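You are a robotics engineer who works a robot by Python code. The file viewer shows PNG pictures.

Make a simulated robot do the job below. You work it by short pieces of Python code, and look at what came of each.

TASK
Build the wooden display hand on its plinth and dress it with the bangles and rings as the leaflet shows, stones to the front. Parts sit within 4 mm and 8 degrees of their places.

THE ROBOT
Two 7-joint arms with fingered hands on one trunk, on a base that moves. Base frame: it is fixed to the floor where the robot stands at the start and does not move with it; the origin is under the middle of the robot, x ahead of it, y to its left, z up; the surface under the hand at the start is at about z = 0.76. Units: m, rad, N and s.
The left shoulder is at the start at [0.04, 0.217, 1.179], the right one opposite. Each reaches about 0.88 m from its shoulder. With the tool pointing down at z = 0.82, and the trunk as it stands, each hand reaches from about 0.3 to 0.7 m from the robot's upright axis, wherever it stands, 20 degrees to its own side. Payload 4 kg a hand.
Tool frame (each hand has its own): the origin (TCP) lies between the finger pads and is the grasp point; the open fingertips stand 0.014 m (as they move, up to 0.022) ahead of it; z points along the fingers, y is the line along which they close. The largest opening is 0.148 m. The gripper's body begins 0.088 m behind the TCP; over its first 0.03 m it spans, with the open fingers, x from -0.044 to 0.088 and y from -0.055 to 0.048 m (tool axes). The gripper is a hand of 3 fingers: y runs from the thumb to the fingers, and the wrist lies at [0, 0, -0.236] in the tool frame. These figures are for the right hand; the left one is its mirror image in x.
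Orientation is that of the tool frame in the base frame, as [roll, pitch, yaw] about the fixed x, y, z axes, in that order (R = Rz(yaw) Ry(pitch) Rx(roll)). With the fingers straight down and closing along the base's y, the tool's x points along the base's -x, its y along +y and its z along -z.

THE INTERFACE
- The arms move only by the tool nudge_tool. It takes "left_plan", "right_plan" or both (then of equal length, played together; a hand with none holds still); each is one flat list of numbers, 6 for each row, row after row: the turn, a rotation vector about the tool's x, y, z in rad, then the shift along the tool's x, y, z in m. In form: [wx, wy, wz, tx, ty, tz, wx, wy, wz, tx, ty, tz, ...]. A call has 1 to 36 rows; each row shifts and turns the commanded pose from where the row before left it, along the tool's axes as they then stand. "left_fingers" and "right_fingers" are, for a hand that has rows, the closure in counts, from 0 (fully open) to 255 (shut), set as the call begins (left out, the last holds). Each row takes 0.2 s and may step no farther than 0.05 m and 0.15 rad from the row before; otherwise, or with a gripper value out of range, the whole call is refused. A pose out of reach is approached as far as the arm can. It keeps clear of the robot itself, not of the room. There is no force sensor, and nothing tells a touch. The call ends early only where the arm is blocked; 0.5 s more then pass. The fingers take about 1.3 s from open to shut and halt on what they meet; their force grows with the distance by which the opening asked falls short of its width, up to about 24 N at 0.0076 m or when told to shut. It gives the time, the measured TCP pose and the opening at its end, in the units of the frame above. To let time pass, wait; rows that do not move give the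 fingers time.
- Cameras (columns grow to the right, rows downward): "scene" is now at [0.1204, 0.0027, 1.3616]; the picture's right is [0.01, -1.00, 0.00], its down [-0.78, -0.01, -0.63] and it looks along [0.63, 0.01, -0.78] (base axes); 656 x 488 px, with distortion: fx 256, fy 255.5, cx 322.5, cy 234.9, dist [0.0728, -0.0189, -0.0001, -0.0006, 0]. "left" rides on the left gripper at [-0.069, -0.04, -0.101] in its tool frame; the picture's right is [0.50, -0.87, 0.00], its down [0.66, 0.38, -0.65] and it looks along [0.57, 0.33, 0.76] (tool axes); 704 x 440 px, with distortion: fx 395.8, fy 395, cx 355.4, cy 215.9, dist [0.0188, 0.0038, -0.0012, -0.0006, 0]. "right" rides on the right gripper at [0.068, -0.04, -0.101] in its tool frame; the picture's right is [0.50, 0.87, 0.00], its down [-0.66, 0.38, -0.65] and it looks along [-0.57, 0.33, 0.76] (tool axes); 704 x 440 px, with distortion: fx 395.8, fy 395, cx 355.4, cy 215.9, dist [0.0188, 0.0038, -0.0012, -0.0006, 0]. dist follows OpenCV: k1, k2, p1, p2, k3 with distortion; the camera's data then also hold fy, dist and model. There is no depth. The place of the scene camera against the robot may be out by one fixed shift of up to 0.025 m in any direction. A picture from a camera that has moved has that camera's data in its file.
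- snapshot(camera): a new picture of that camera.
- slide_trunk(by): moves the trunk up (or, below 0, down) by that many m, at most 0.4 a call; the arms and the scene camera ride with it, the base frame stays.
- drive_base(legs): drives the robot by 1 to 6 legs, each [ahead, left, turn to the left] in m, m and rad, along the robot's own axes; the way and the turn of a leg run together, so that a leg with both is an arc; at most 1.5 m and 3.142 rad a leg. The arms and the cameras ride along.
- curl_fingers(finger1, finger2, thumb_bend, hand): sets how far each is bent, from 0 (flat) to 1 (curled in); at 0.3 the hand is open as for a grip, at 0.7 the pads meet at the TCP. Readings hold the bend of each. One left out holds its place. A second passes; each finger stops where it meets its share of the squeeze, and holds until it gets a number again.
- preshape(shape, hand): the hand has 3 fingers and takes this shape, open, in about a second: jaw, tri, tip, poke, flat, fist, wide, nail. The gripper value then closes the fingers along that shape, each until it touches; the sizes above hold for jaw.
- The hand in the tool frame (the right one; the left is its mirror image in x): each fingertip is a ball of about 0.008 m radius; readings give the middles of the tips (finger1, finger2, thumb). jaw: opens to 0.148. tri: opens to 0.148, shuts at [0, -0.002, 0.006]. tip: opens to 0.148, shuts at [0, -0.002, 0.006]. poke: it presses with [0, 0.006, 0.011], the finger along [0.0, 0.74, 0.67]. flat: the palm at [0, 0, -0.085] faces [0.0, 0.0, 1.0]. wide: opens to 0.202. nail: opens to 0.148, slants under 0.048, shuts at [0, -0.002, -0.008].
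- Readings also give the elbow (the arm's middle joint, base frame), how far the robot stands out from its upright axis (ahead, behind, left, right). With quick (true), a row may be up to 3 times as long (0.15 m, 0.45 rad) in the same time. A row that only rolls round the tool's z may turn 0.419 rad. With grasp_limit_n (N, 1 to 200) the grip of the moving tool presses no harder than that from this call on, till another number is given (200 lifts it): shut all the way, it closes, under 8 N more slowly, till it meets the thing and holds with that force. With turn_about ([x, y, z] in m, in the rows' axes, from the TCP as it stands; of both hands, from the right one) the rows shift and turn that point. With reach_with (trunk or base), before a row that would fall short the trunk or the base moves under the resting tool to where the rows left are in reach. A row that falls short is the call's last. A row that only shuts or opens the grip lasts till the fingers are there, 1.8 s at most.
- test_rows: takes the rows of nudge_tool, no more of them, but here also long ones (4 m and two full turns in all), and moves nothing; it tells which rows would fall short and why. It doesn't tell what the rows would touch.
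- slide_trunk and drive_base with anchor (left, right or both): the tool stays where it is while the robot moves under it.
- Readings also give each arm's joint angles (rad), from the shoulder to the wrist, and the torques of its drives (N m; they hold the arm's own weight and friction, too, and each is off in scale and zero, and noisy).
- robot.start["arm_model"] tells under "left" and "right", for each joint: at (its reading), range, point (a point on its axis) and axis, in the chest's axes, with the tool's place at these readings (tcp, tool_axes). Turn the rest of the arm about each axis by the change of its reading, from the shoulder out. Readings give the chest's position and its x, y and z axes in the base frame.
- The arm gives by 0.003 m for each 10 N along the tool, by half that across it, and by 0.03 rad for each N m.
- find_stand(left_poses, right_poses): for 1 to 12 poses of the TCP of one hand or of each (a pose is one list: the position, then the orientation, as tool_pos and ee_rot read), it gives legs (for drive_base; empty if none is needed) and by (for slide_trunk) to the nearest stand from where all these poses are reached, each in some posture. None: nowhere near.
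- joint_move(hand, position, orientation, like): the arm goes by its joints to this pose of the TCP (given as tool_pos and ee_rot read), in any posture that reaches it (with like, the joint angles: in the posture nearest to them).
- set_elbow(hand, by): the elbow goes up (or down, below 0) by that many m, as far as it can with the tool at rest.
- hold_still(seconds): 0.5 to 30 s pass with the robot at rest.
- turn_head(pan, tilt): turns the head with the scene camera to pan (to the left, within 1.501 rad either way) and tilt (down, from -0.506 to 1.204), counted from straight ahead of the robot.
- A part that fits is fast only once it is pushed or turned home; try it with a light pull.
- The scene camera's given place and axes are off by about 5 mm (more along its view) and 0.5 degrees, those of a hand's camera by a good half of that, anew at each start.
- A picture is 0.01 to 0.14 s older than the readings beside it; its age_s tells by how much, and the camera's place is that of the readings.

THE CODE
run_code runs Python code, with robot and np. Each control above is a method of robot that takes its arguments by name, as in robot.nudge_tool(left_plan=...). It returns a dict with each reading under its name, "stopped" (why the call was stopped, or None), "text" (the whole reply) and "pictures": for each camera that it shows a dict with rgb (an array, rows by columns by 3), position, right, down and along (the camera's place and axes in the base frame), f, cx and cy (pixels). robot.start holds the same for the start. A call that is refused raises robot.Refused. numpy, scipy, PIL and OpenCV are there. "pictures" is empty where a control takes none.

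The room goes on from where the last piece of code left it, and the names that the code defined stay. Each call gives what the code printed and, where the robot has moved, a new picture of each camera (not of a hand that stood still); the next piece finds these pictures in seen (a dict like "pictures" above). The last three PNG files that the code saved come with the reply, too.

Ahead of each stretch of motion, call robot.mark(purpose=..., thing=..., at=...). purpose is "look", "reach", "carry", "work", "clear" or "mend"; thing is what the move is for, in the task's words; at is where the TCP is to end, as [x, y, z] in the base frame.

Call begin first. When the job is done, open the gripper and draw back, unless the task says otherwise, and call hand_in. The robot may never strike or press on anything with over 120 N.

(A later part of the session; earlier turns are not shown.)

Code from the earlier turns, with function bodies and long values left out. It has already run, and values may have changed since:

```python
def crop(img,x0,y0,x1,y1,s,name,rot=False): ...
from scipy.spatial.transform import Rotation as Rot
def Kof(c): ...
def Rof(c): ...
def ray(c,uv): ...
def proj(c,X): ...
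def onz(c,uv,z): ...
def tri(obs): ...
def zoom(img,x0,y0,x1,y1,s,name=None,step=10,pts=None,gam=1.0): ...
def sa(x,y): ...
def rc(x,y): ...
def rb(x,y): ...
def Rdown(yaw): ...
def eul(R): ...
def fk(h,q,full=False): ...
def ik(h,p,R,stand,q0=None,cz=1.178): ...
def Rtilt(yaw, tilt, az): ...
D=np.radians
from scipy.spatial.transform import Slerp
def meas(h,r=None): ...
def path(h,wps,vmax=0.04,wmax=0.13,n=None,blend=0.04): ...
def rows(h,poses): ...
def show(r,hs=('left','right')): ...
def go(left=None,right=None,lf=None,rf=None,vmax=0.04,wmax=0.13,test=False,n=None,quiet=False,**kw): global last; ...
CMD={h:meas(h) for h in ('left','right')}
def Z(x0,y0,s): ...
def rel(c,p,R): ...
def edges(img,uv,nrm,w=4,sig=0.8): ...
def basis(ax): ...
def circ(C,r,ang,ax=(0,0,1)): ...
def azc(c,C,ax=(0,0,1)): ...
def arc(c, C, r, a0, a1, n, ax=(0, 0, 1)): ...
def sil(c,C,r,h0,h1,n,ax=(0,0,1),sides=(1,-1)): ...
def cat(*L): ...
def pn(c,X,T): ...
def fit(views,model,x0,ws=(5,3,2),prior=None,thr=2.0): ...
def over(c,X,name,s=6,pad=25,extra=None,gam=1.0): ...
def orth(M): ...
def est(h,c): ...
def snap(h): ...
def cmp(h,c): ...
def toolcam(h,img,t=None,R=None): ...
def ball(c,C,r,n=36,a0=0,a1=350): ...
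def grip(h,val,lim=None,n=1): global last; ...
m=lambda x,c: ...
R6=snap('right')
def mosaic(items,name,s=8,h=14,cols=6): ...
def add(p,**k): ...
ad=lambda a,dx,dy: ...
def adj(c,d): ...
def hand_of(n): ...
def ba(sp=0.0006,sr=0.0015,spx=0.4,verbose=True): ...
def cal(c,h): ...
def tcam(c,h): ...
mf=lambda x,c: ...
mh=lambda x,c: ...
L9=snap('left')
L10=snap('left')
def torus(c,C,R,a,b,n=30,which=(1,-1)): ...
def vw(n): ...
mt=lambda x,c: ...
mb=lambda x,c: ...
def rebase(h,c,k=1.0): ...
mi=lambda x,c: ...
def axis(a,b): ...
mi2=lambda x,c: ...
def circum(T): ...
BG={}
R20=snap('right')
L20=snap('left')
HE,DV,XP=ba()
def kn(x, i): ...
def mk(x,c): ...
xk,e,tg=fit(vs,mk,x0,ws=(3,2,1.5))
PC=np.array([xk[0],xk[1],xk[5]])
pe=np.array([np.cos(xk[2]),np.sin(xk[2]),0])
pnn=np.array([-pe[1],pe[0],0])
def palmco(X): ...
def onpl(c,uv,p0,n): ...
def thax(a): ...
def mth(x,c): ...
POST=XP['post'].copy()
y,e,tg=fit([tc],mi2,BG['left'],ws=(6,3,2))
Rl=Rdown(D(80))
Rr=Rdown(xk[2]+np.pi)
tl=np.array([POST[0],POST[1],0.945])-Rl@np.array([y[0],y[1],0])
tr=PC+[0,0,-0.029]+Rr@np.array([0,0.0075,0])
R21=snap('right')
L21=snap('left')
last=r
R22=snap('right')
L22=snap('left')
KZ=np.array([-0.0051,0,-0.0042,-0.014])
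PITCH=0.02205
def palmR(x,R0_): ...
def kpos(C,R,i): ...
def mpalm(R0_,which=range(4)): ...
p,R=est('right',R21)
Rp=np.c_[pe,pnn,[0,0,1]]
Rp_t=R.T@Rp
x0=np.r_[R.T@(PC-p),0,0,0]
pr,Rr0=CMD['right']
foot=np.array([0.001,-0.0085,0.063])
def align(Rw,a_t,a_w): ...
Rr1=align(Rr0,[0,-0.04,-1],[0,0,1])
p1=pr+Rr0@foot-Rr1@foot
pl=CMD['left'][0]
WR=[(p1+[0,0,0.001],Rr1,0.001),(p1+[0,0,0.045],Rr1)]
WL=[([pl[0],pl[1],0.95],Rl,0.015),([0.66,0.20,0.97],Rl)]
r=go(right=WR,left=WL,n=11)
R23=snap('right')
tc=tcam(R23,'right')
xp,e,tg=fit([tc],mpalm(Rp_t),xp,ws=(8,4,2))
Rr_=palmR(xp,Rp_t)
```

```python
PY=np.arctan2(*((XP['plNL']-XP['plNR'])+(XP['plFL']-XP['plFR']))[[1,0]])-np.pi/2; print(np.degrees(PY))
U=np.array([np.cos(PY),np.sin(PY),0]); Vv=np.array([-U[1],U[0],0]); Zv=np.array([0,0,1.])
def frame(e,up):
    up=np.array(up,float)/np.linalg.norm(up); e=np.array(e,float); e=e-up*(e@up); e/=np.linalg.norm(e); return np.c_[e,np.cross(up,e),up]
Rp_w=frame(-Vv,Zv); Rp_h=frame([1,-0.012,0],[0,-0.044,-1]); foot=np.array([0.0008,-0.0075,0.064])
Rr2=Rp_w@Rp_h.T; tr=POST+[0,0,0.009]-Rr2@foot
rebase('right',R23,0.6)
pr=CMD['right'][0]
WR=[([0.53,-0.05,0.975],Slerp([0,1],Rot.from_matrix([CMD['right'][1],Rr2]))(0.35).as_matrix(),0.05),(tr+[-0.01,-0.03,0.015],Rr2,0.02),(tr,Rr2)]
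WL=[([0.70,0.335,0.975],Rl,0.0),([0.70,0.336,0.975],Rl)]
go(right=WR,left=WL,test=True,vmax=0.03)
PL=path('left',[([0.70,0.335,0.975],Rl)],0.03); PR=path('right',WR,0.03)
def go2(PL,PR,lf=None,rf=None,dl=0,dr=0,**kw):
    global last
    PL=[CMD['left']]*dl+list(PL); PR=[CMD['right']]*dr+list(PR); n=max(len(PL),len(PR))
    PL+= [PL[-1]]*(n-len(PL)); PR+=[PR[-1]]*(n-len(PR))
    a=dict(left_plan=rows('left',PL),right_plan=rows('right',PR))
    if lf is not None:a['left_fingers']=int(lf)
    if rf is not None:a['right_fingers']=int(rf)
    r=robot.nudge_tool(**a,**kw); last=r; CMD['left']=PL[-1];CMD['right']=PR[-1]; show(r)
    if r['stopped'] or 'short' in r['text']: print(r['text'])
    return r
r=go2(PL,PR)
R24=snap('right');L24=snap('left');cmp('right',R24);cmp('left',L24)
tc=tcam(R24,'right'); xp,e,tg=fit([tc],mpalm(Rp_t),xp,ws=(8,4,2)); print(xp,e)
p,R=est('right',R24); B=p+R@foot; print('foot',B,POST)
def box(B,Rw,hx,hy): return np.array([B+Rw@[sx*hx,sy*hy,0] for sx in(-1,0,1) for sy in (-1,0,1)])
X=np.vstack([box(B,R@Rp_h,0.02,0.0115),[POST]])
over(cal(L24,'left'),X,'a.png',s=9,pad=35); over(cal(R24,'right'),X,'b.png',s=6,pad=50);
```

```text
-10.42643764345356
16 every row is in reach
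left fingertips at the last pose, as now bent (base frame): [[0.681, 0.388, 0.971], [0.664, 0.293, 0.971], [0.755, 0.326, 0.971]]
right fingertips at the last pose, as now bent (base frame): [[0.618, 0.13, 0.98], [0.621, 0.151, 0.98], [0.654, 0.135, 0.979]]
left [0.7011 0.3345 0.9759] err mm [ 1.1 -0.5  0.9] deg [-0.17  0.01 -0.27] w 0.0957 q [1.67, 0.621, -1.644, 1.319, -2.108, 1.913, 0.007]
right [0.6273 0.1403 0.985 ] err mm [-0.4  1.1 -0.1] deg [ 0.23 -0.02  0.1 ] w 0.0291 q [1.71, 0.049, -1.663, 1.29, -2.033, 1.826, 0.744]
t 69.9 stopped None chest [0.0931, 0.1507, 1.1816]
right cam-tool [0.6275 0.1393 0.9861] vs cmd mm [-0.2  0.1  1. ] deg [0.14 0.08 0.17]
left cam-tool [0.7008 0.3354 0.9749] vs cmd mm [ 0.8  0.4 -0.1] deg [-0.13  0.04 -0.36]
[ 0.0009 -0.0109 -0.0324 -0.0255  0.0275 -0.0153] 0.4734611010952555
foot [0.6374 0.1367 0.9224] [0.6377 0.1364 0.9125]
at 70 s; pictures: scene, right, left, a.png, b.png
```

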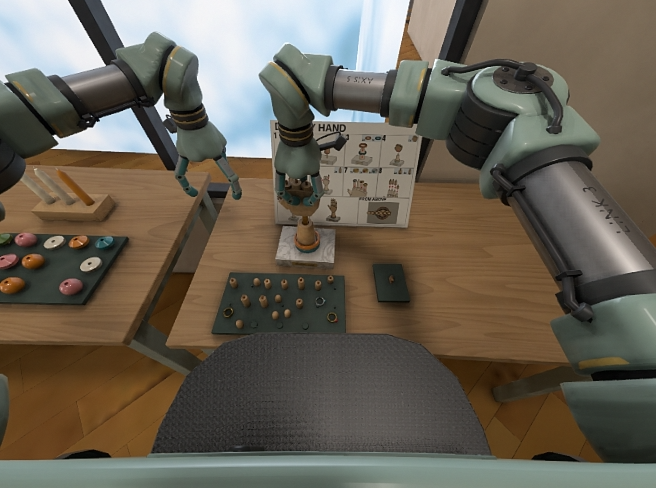

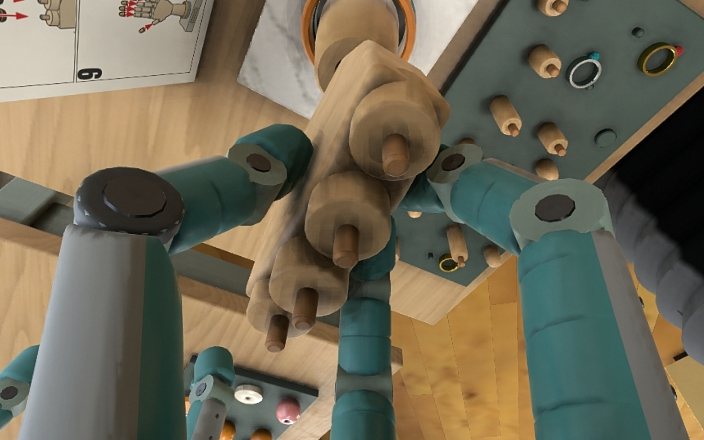

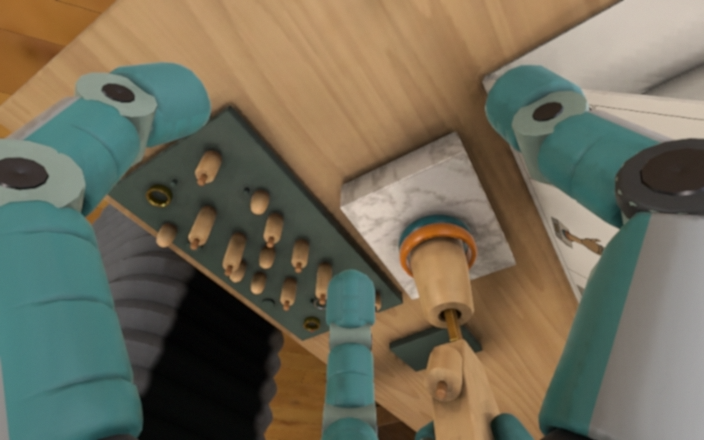

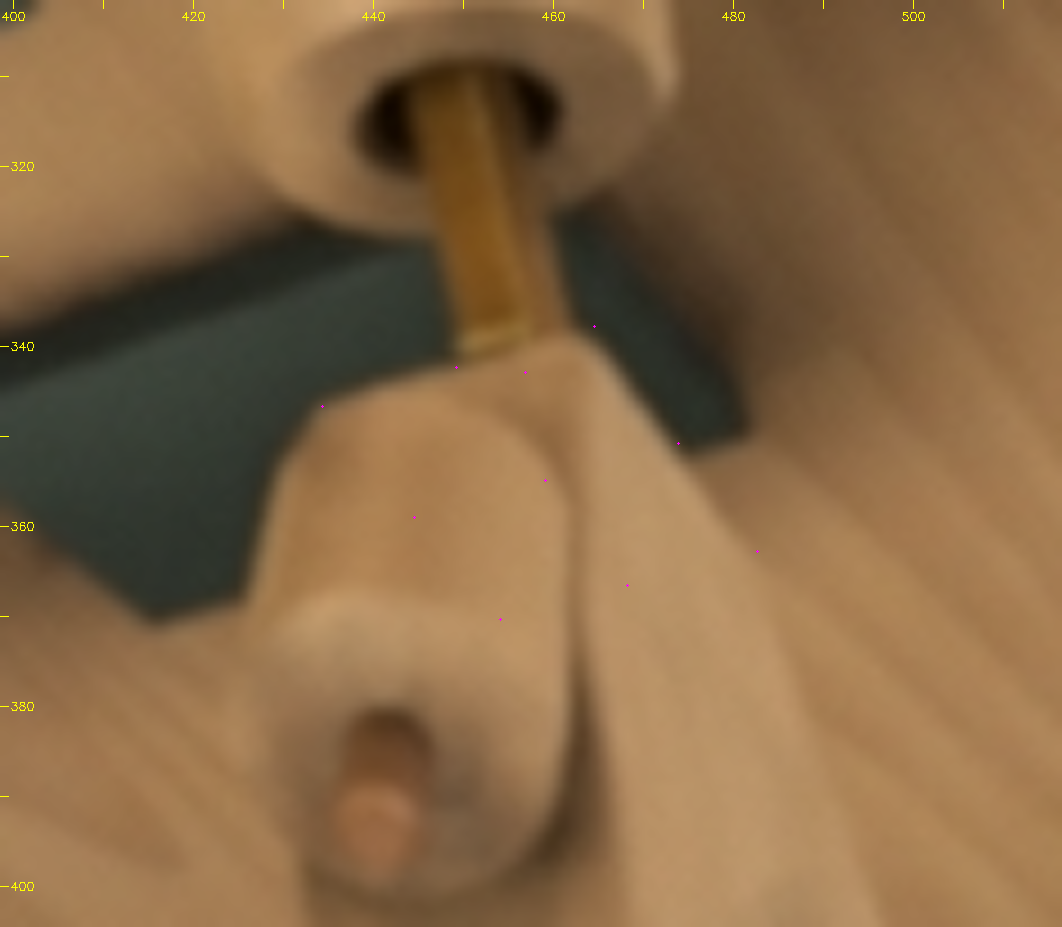

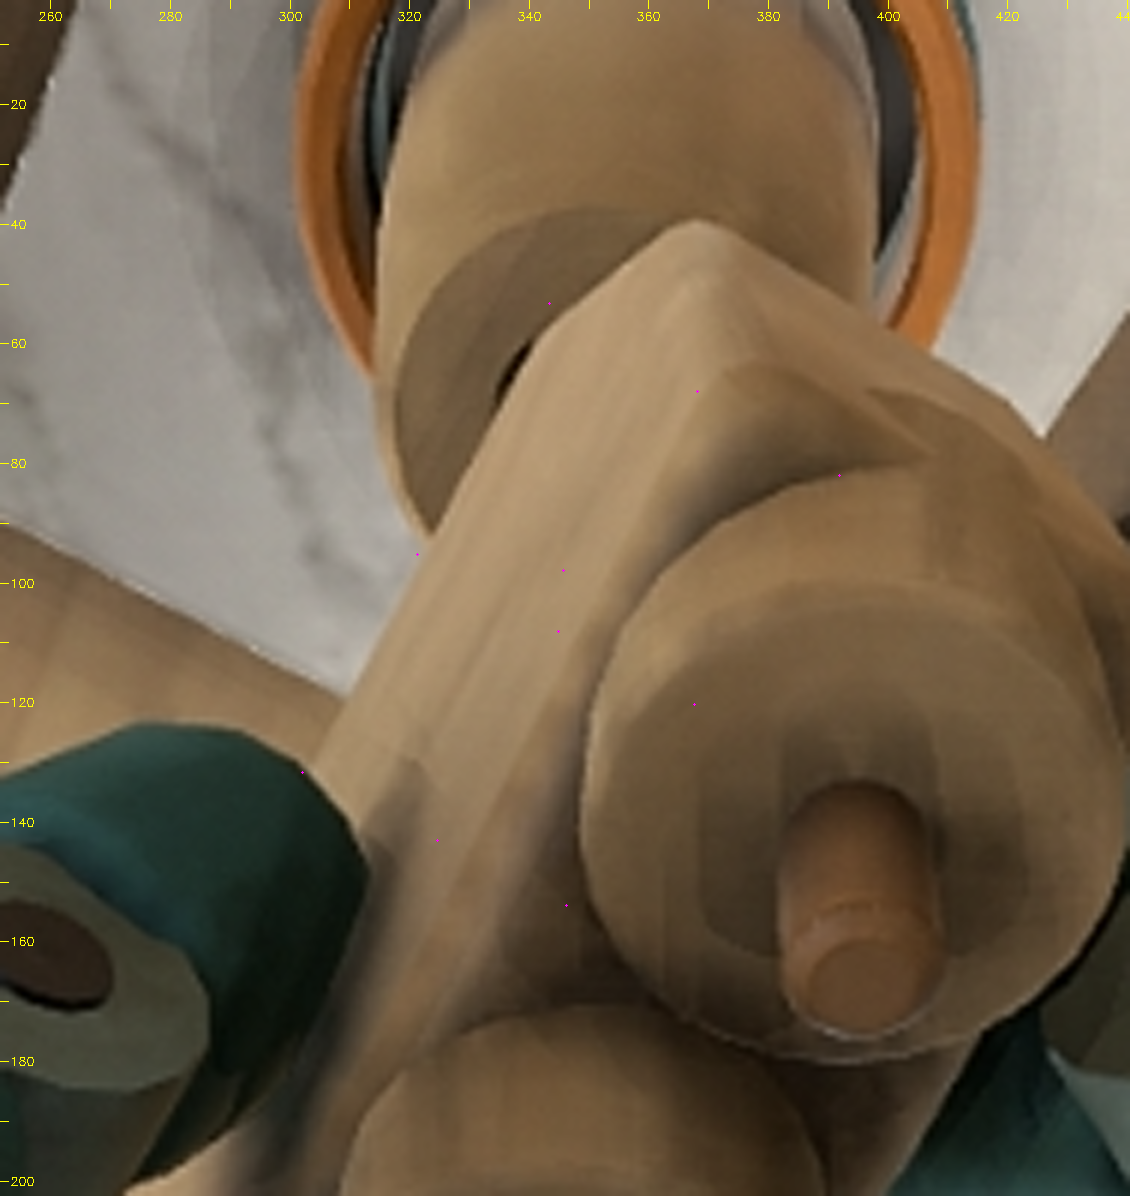

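```python
p0_=CMD['right'][0]+[0.0002,-0.0002,0]
r=go(right=[(p0_-[0,0,0.02],Rr2)],vmax=0.005)
R25=snap('right');L25=snap('left');cmp('right',R25)
tc=tcam(R25,'right'); xq,e,tg=fit([tc],mpalm(Rp_t),xp,ws=(8,4,2)); print(xp,xq,e)
zoom(L25['rgb'],400,290,520,420,8,'a.png');
```

```text
right [0.6274 0.143  0.9716] err mm [-0.5  4.   6.5] deg [ 0.43 -0.47  0.1 ] w 0.0316 q [1.686, 0.047, -1.669, 1.292, -2.047, 1.799, 0.759]
t 71.7 stopped None chest [0.0912, 0.1529, 1.1807]
right cam-tool [0.6262 0.142  0.9729] vs cmd mm [-1.8  3.   7.8] deg [ 0.4  -0.51  0.16]
[ 0.0009 -0.0109 -0.0324 -0.0255  0.0275 -0.0153] [ 0.0005 -0.0119 -0.0346 -0.0564  0.0197 -0.0225] 0.6581539193763735
at 72 s; pictures: scene, right, a.png
```

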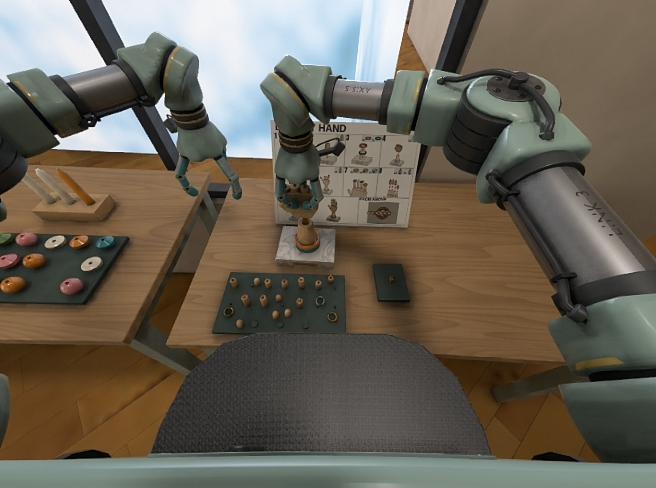

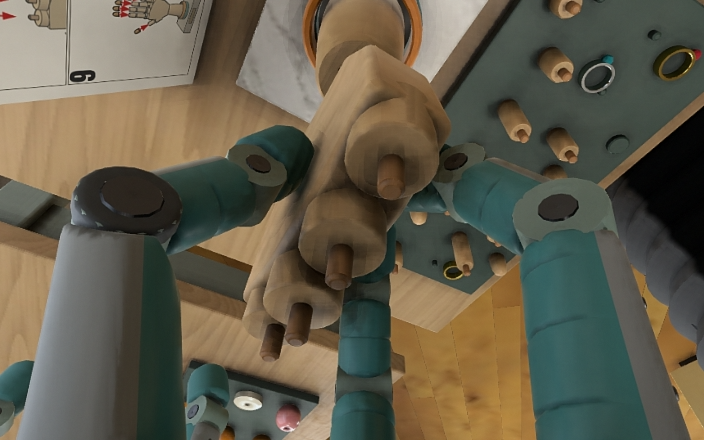

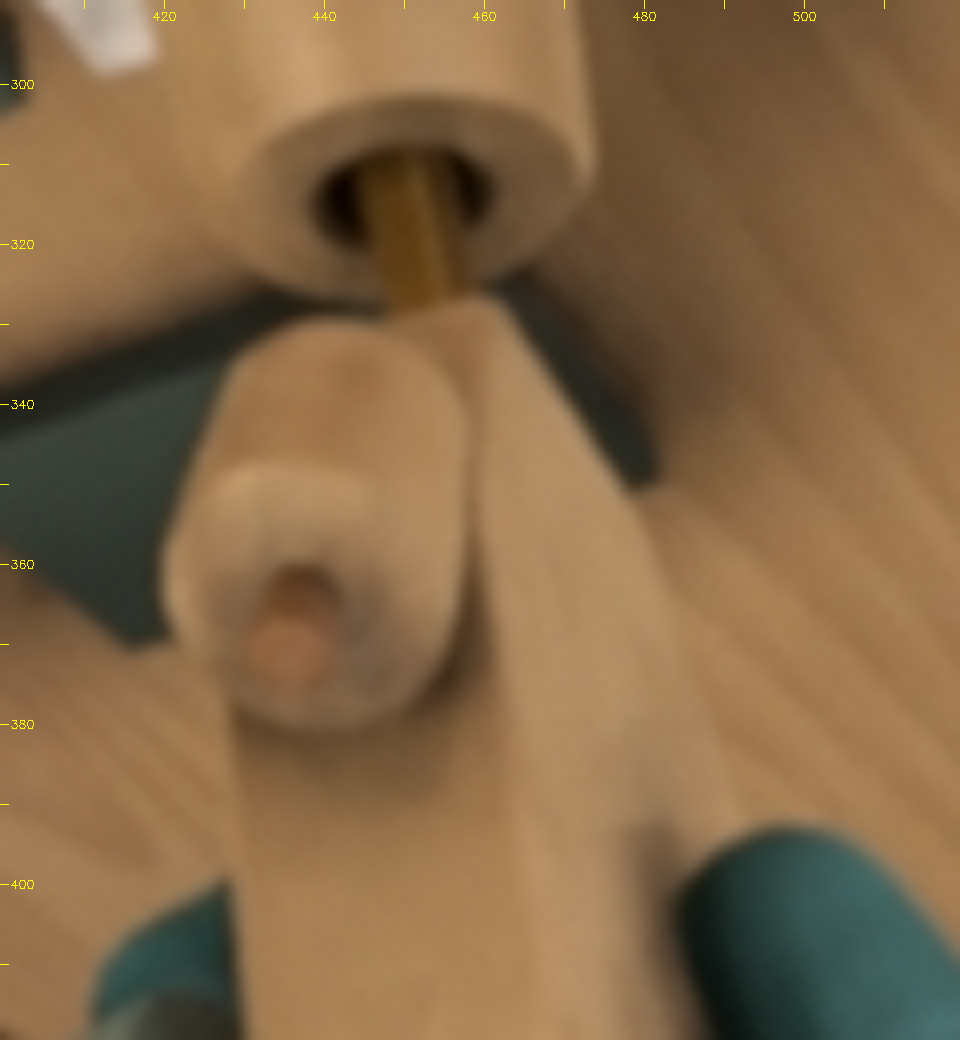

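```python
L23=LOGL=None
ia=zoom(L24['rgb'],380,310,500,390,7)
zoom(seen['scene']['rgb'],365,255,420,310,14,'a.png')
zoom(L10['rgb'],310,60,400,150,10,'b.png')
zoom(L9['rgb'],300,190,400,330,7,'c.png');
```

```text
at 72 s; pictures: a.png, b.png, c.png
```

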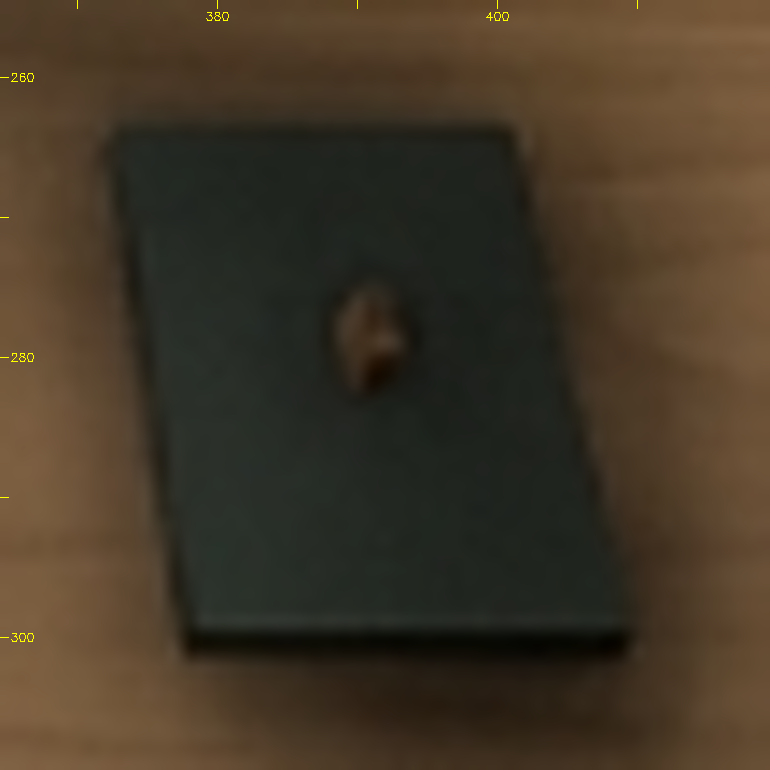

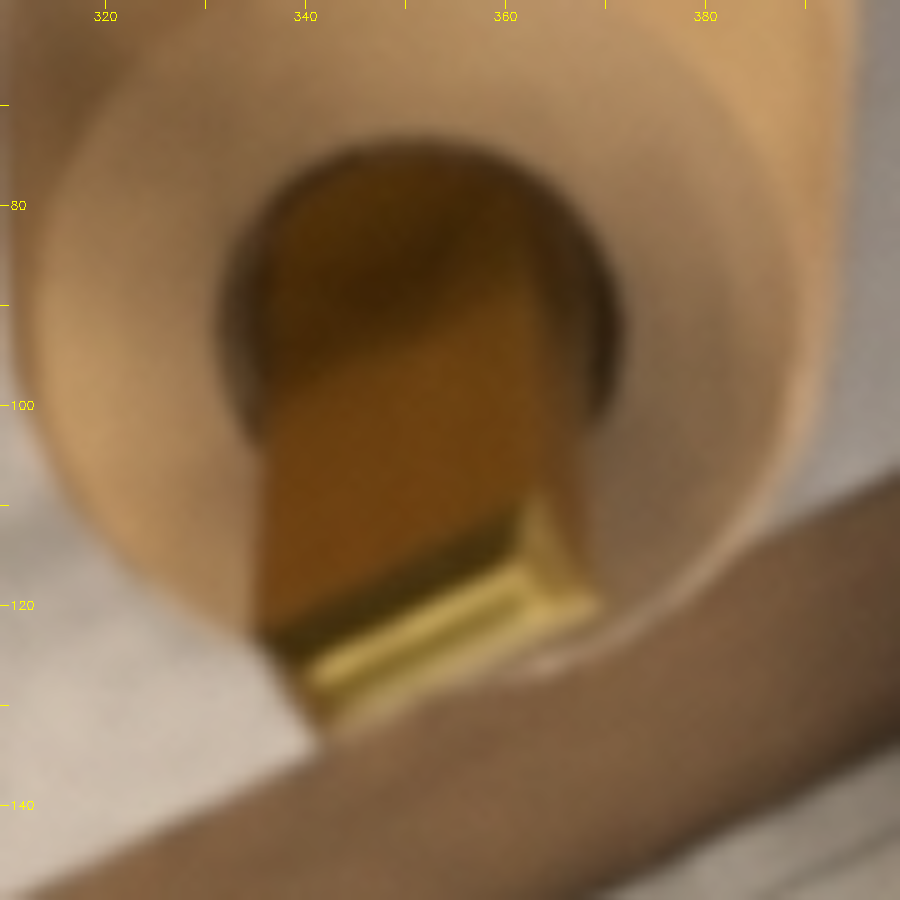

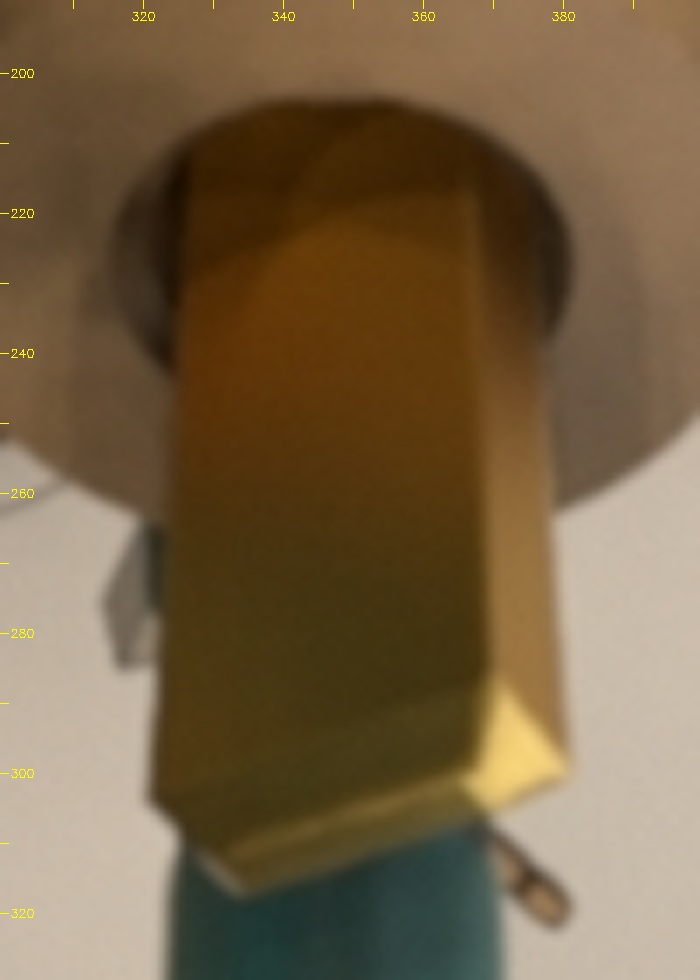

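```python
zoom(R21['rgb'],240,25,470,250,5,'a.png')
zoom(R25['rgb'],240,25,470,250,5,'b.png')
zoom(R6['rgb'],300,65,450,140,8,'c.png',gam=0.7);
```

```text
at 72 s; pictures: a.png, b.png, c.png
```

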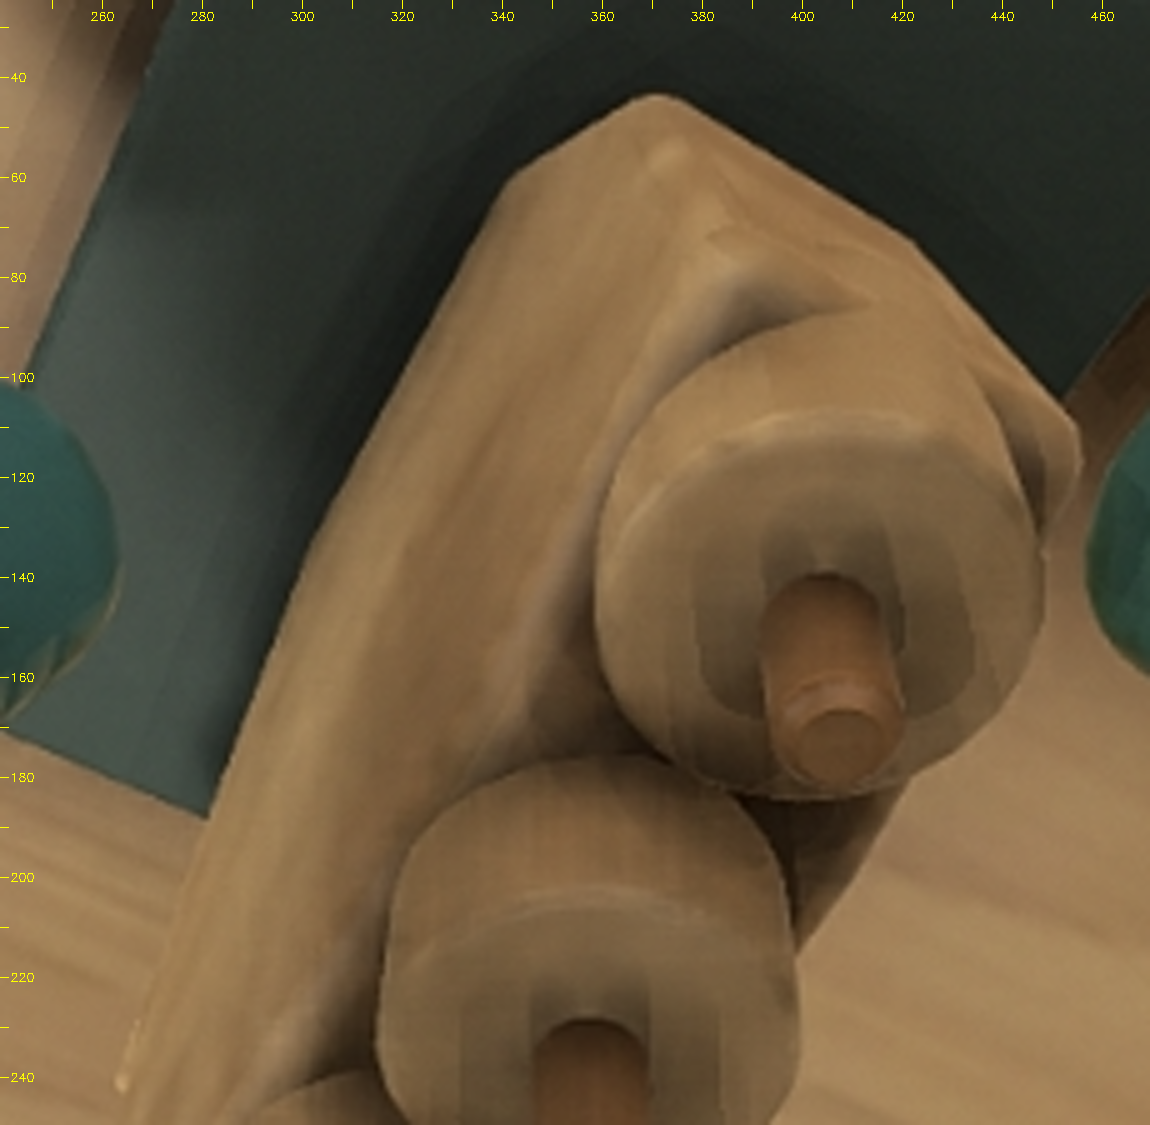

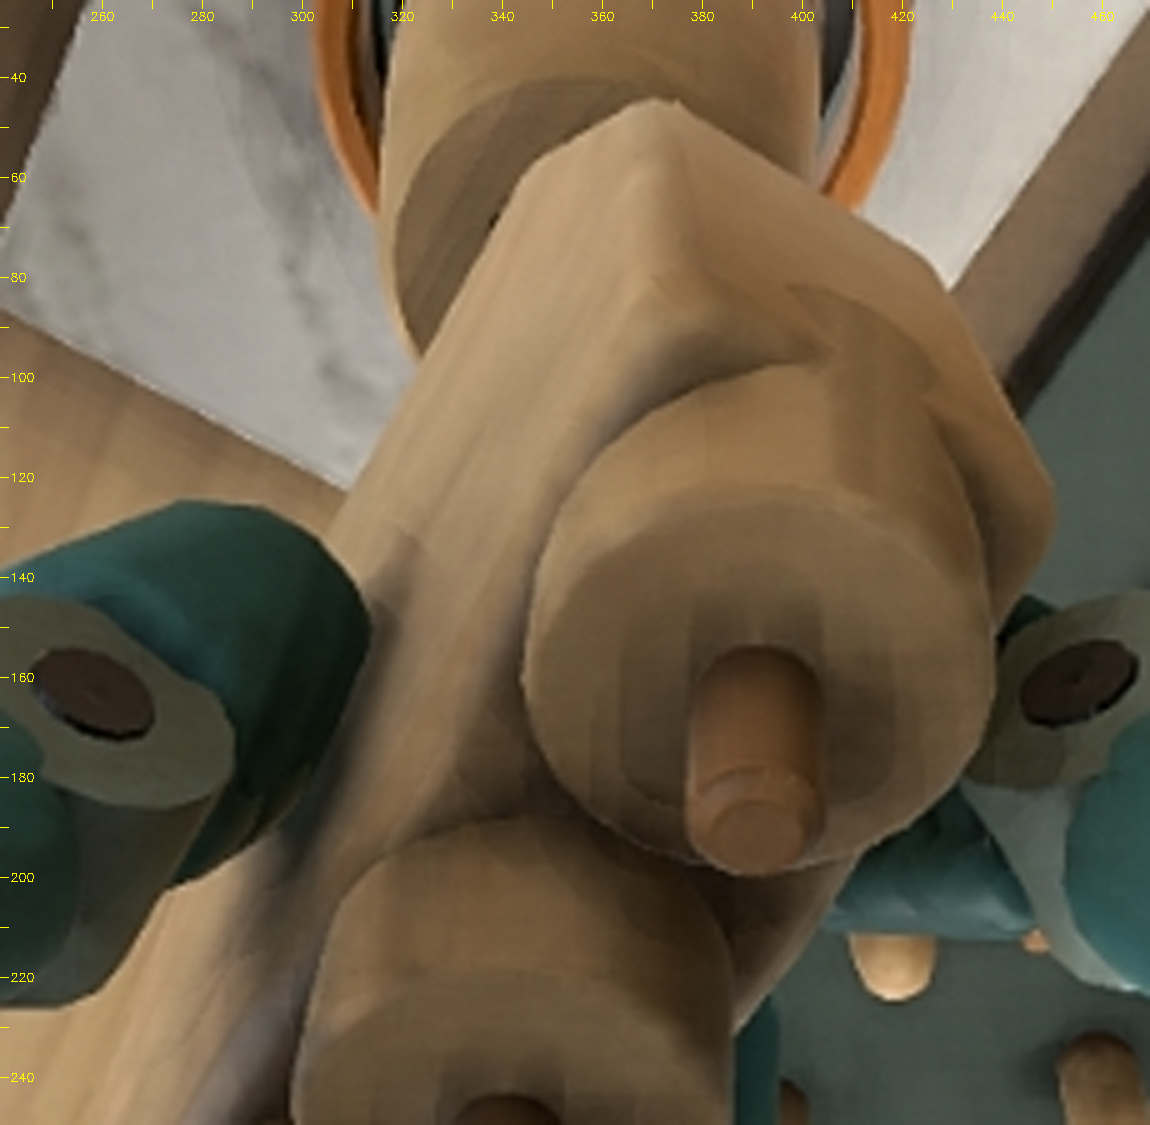

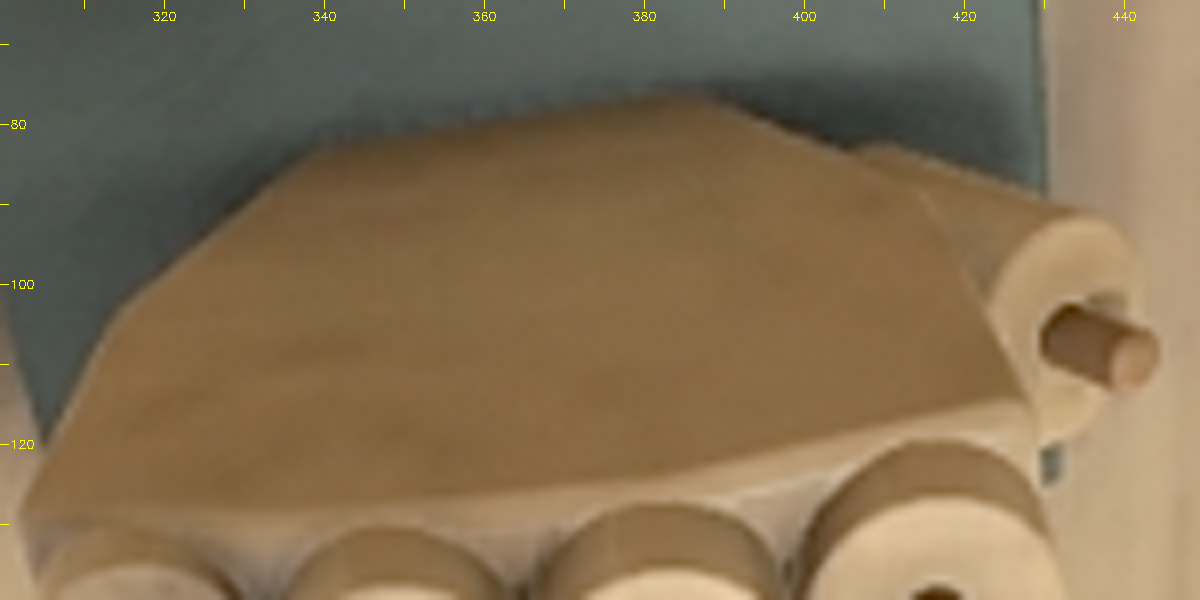

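```python
# palm on its stand, tilt known
c=cal(R21,'right'); m_=mpalm(Rp)
xa,e,tg=fit([c],lambda x,c:m_(np.r_[x,0,0,0],c),PC,ws=(6,3,2)); print('R21 palm centre',xa,PC,e)
cor=onz(c,(341.5,60.3),xa[2]-0.0953); corp=Rp.T@(cor-xa); print('corner in palm',corp*1e3)
apx=onpl(c,(371,43.3),xa+pnn*corp[1],pnn); apxp=Rp.T@(apx-xa); print('apex',apxp*1e3)
def uvz(X): d=np.array(X)-POST; return np.array([d@U,d@Vv,d[2]])*1e3
for nm,cc,cu,au,dz in (('R24',R24,(343.0,56.8),(368,39.2),0.0),('R25',R25,(345.3,58.0),(372.5,44.3),-0.011)):
    c=cal(cc,'right')
    xf,e,tg=fit([c],lambda x,c:arc(c,[x[0],x[1],0.884],0.0185,-110,5,20),[POST[0],POST[1]],ws=(4,2)); 
    over(c,arc(c,[xf[0],xf[1],0.884],0.0185,-110,5,20)[0],nm+'.png')
    print(nm,'forearm top',uvz([xf[0],xf[1],0.884]),e)
    p,R=est('right',cc); x0=xp if nm=='R24' else xp+[-0.003,-0.001,-0.002,0,0,0]
    tc=tcam(cc,'right'); m2=mpalm(Rp_t)
    pr_=lambda y:np.r_[3*(proj(tc,y[:3]+palmR(y,Rp_t)@corp)-cu),3*(proj(tc,y[:3]+palmR(y,Rp_t)@apxp)-au)]
    xx,e,tg=fit([tc],m2,x0,ws=(10,5,3,2),prior=pr_); Rw=R@palmR(xx,Rp_t); Cw=p+R@xx[:3]
    print(' fit',xx,e,pr_(xx)/3); print(' foot uvz',uvz(Cw+Rw@[0,0,-0.0953]),'up (u,v) deg',np.degrees([Rw[:,2]@U,Rw[:,2]@Vv]),'yaw deg',np.degrees(Rw[:,0]@U))
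over(tc,m2(xx,tc)[0],'a.png');
```

```text
R21 palm centre [ 0.5072 -0.0791  0.8671] [ 0.5069 -0.0774  0.8664] 0.8287995828687713
corner in palm [ 18.8745  11.6173 -95.3   ]
apex [ 39.9538  11.6173 -57.267 ]
R24 forearm top [  0.1183   0.0479 -28.4913] 0.5063929267115381
 fit [ 0.0009 -0.0108 -0.0323 -0.028   0.0258 -0.0156] 0.49658448305774927 [-0.0741 -5.7502  0.2795 -7.9634]
 foot uvz [ 0.0643 -2.2048 10.9821] up (u,v) deg [-0.6899  1.2883] yaw deg 0.5694436153243919
R25 forearm top [ -0.0267   0.6933 -28.4913] 1.0205833811812035
 fit [-0.003  -0.0104 -0.0346 -0.0389  0.055  -0.004 ] 0.5950484951018459 [ 0.0248 -0.0272 -3.2439  0.0024]
 foot uvz [-2.7446  1.7359  0.3099] up (u,v) deg [-0.5766  2.5822] yaw deg -0.16711201227539782
at 72 s; pictures: R24.png, R25.png, a.png
```

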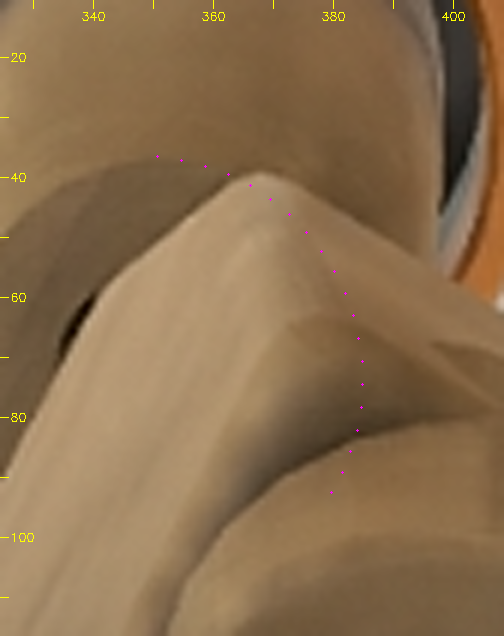

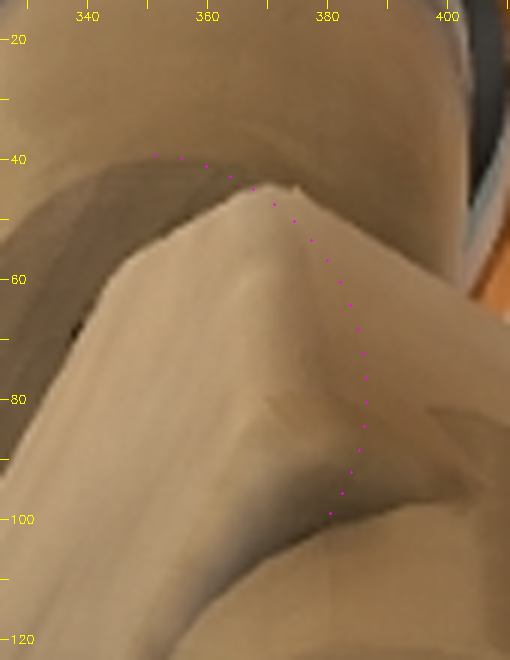

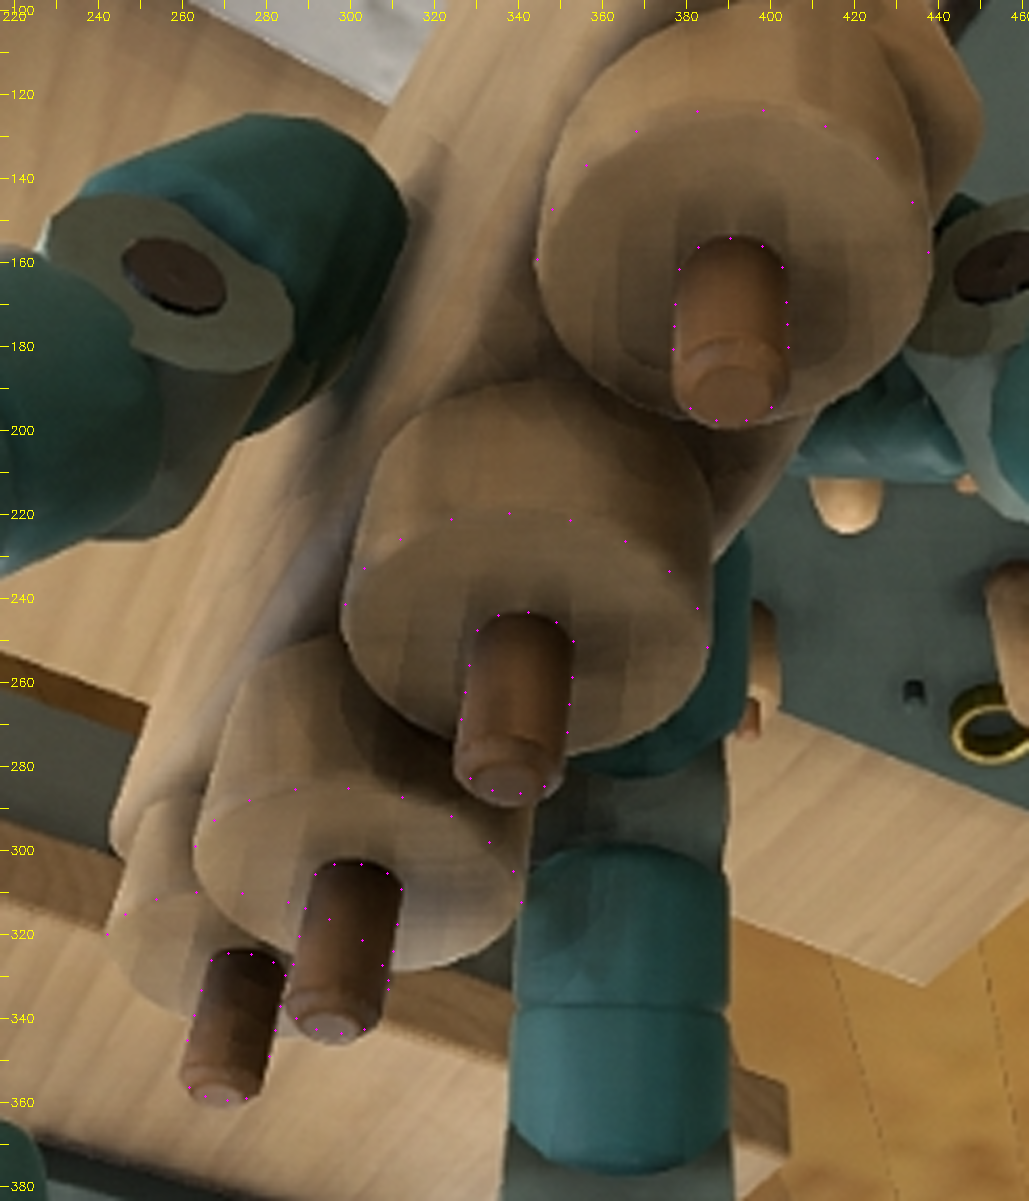

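```python
for nm,cc,cu,zf in (('R24',R24,(343.0,56.8),0.9229),('R25',R25,(345.3,58.0),0.912)):
    c=cal(cc,'right'); mm=lambda x,c:arc(c,[x[0],x[1],0.884],0.0185,-8,105,20)
    xf,e,tg=fit([c],mm,[POST[0],POST[1]],ws=(4,2)); over(c,mm(xf,c)[0],nm+'.png')
    print(nm,'forearm top',uvz([xf[0],xf[1],0.884]),e,'corner',uvz(onz(c,cu,zf)))
for nm,cc,cu,zf in (('L24',L24,(463.7,338.0),0.9229),('L25',L25,(461.7,326.0),0.912)):
    c=cal(cc,'left'); mm=lambda x,c:cat(arc(c,[x[0],x[1],0.884],0.0185,-110,110,20),arc(c,[x[0],x[1],0.884],0.0095,-110,110,14))
    xf,e,tg=fit([c],mm,[POST[0],POST[1]],ws=(4,2))
    print(nm,'forearm top',uvz([xf[0],xf[1],0.884]),e,'corner',uvz(onz(c,cu,zf)))
c=cal(L24,'left')
X=np.array([POST+a*U+b*Vv+[0,0,-z] for a in(-.0025,.0025) for b in (-.007,.007) for z in (0.0015,0.01,0.02,0.028)])
over(c,np.vstack([X,mm(xf,c)[0]]),'a.png',s=14,pad=12);
c=cal(R21,'right'); print('R21 corner',palmco(onz(c,(341.5,60.3),0.7711)), 'stand corner',palmco(onz(c,(501,45),0.7711)))
```

```text
R24 forearm top [ -2.0438  -1.0238 -28.4913] 0.11593048774769829 corner [ 10.6895 -18.6773  10.4087]
R25 forearm top [ -0.8914   0.2859 -28.4913] 0.9438570148750529 corner [  8.6524 -16.567   -0.4913]
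L24 forearm top [ -2.2719  -4.4026 -28.4913] 0.23090347738629216 corner [10.6744 20.934  10.4087]
L25 forearm top [ -2.0818  -4.3947 -28.4913] 0.2668142777361893 corner [10.4523 18.523  -0.4913]
R21 corner [ 19.1382   9.8257 -95.2636] stand corner [ 55.6901 -42.3541 -95.2636]
at 72 s; pictures: R24.png, R25.png, a.png
```

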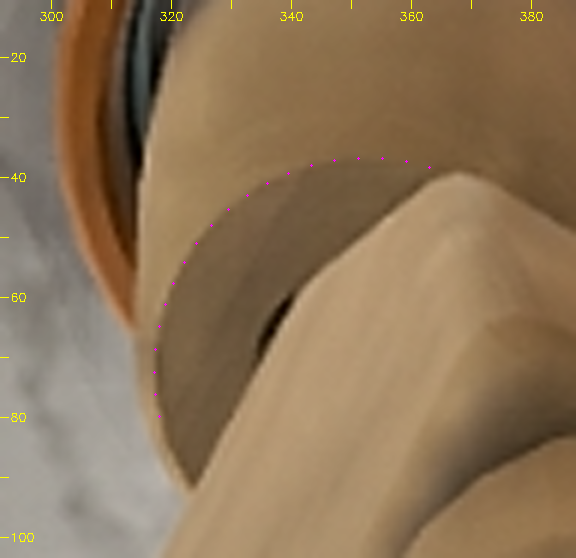

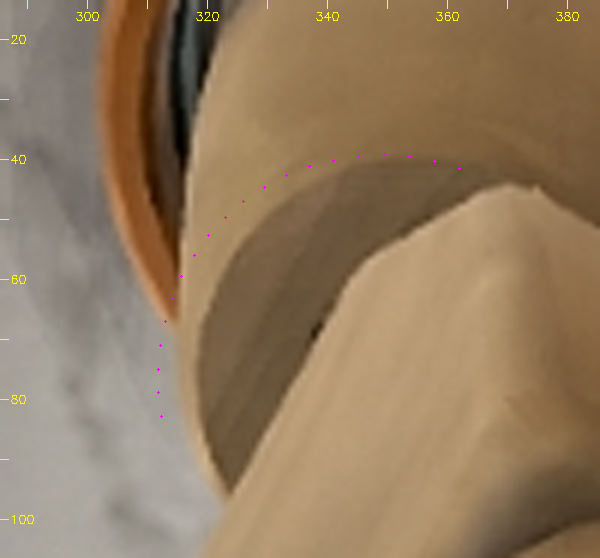

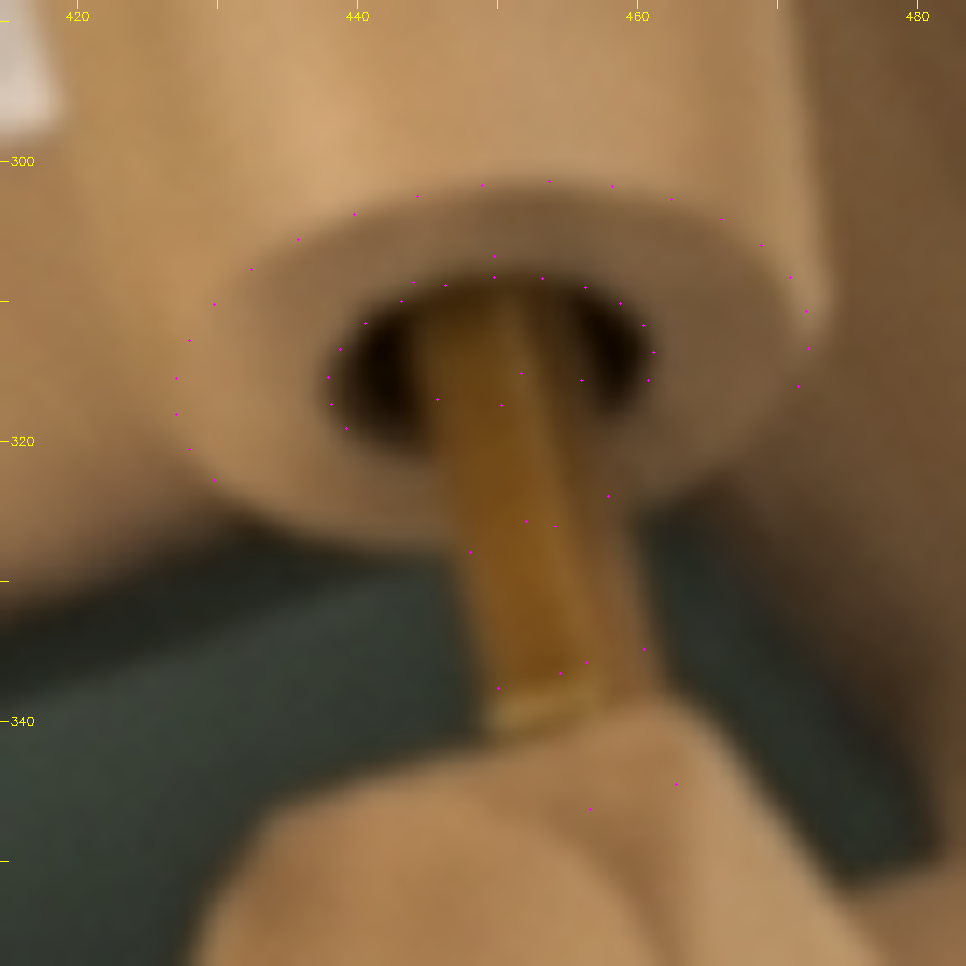

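```python
robot.mark(purpose='mend',thing='palm onto the post',at=[0.627,0.137,0.98])
p0_=CMD['right'][0]
p1=p0_+[0,0,0.0125]; p2=p1+[0,0,0.002]-0.0013*U-0.0022*Vv
r=go(right=[(p1,Rr2,0.001),(p2,Rr2)],n=4)
R26=snap('right');L26=snap('left');cmp('right',R26);print(r['right_fingertips'])
zoom(R26['rgb'],290,15,420,120,9,'a.png'); zoom(L26['rgb'],410,290,500,390,11,'b.png');
```

```text
right [0.6275 0.1377 0.979 ] err mm [ 1.3  0.6 -0.6] deg [ 0.11 -0.06  0.04] w 0.0311 q [1.703, 0.056, -1.667, 1.306, -2.035, 1.815, 0.757]
t 73.0 stopped None chest [0.0925, 0.1509, 1.1819]
right cam-tool [0.6251 0.1385 0.9801] vs cmd mm [-1.1  1.4  0.5] deg [ 0.21 -0.03  0.22]
[[0.0129, 0.0092, 0.0031], [-0.0097, 0.0085, 0.0035], [0.0, -0.025, 0.0066]]
at 73 s; pictures: scene, right, a.png, b.png
```

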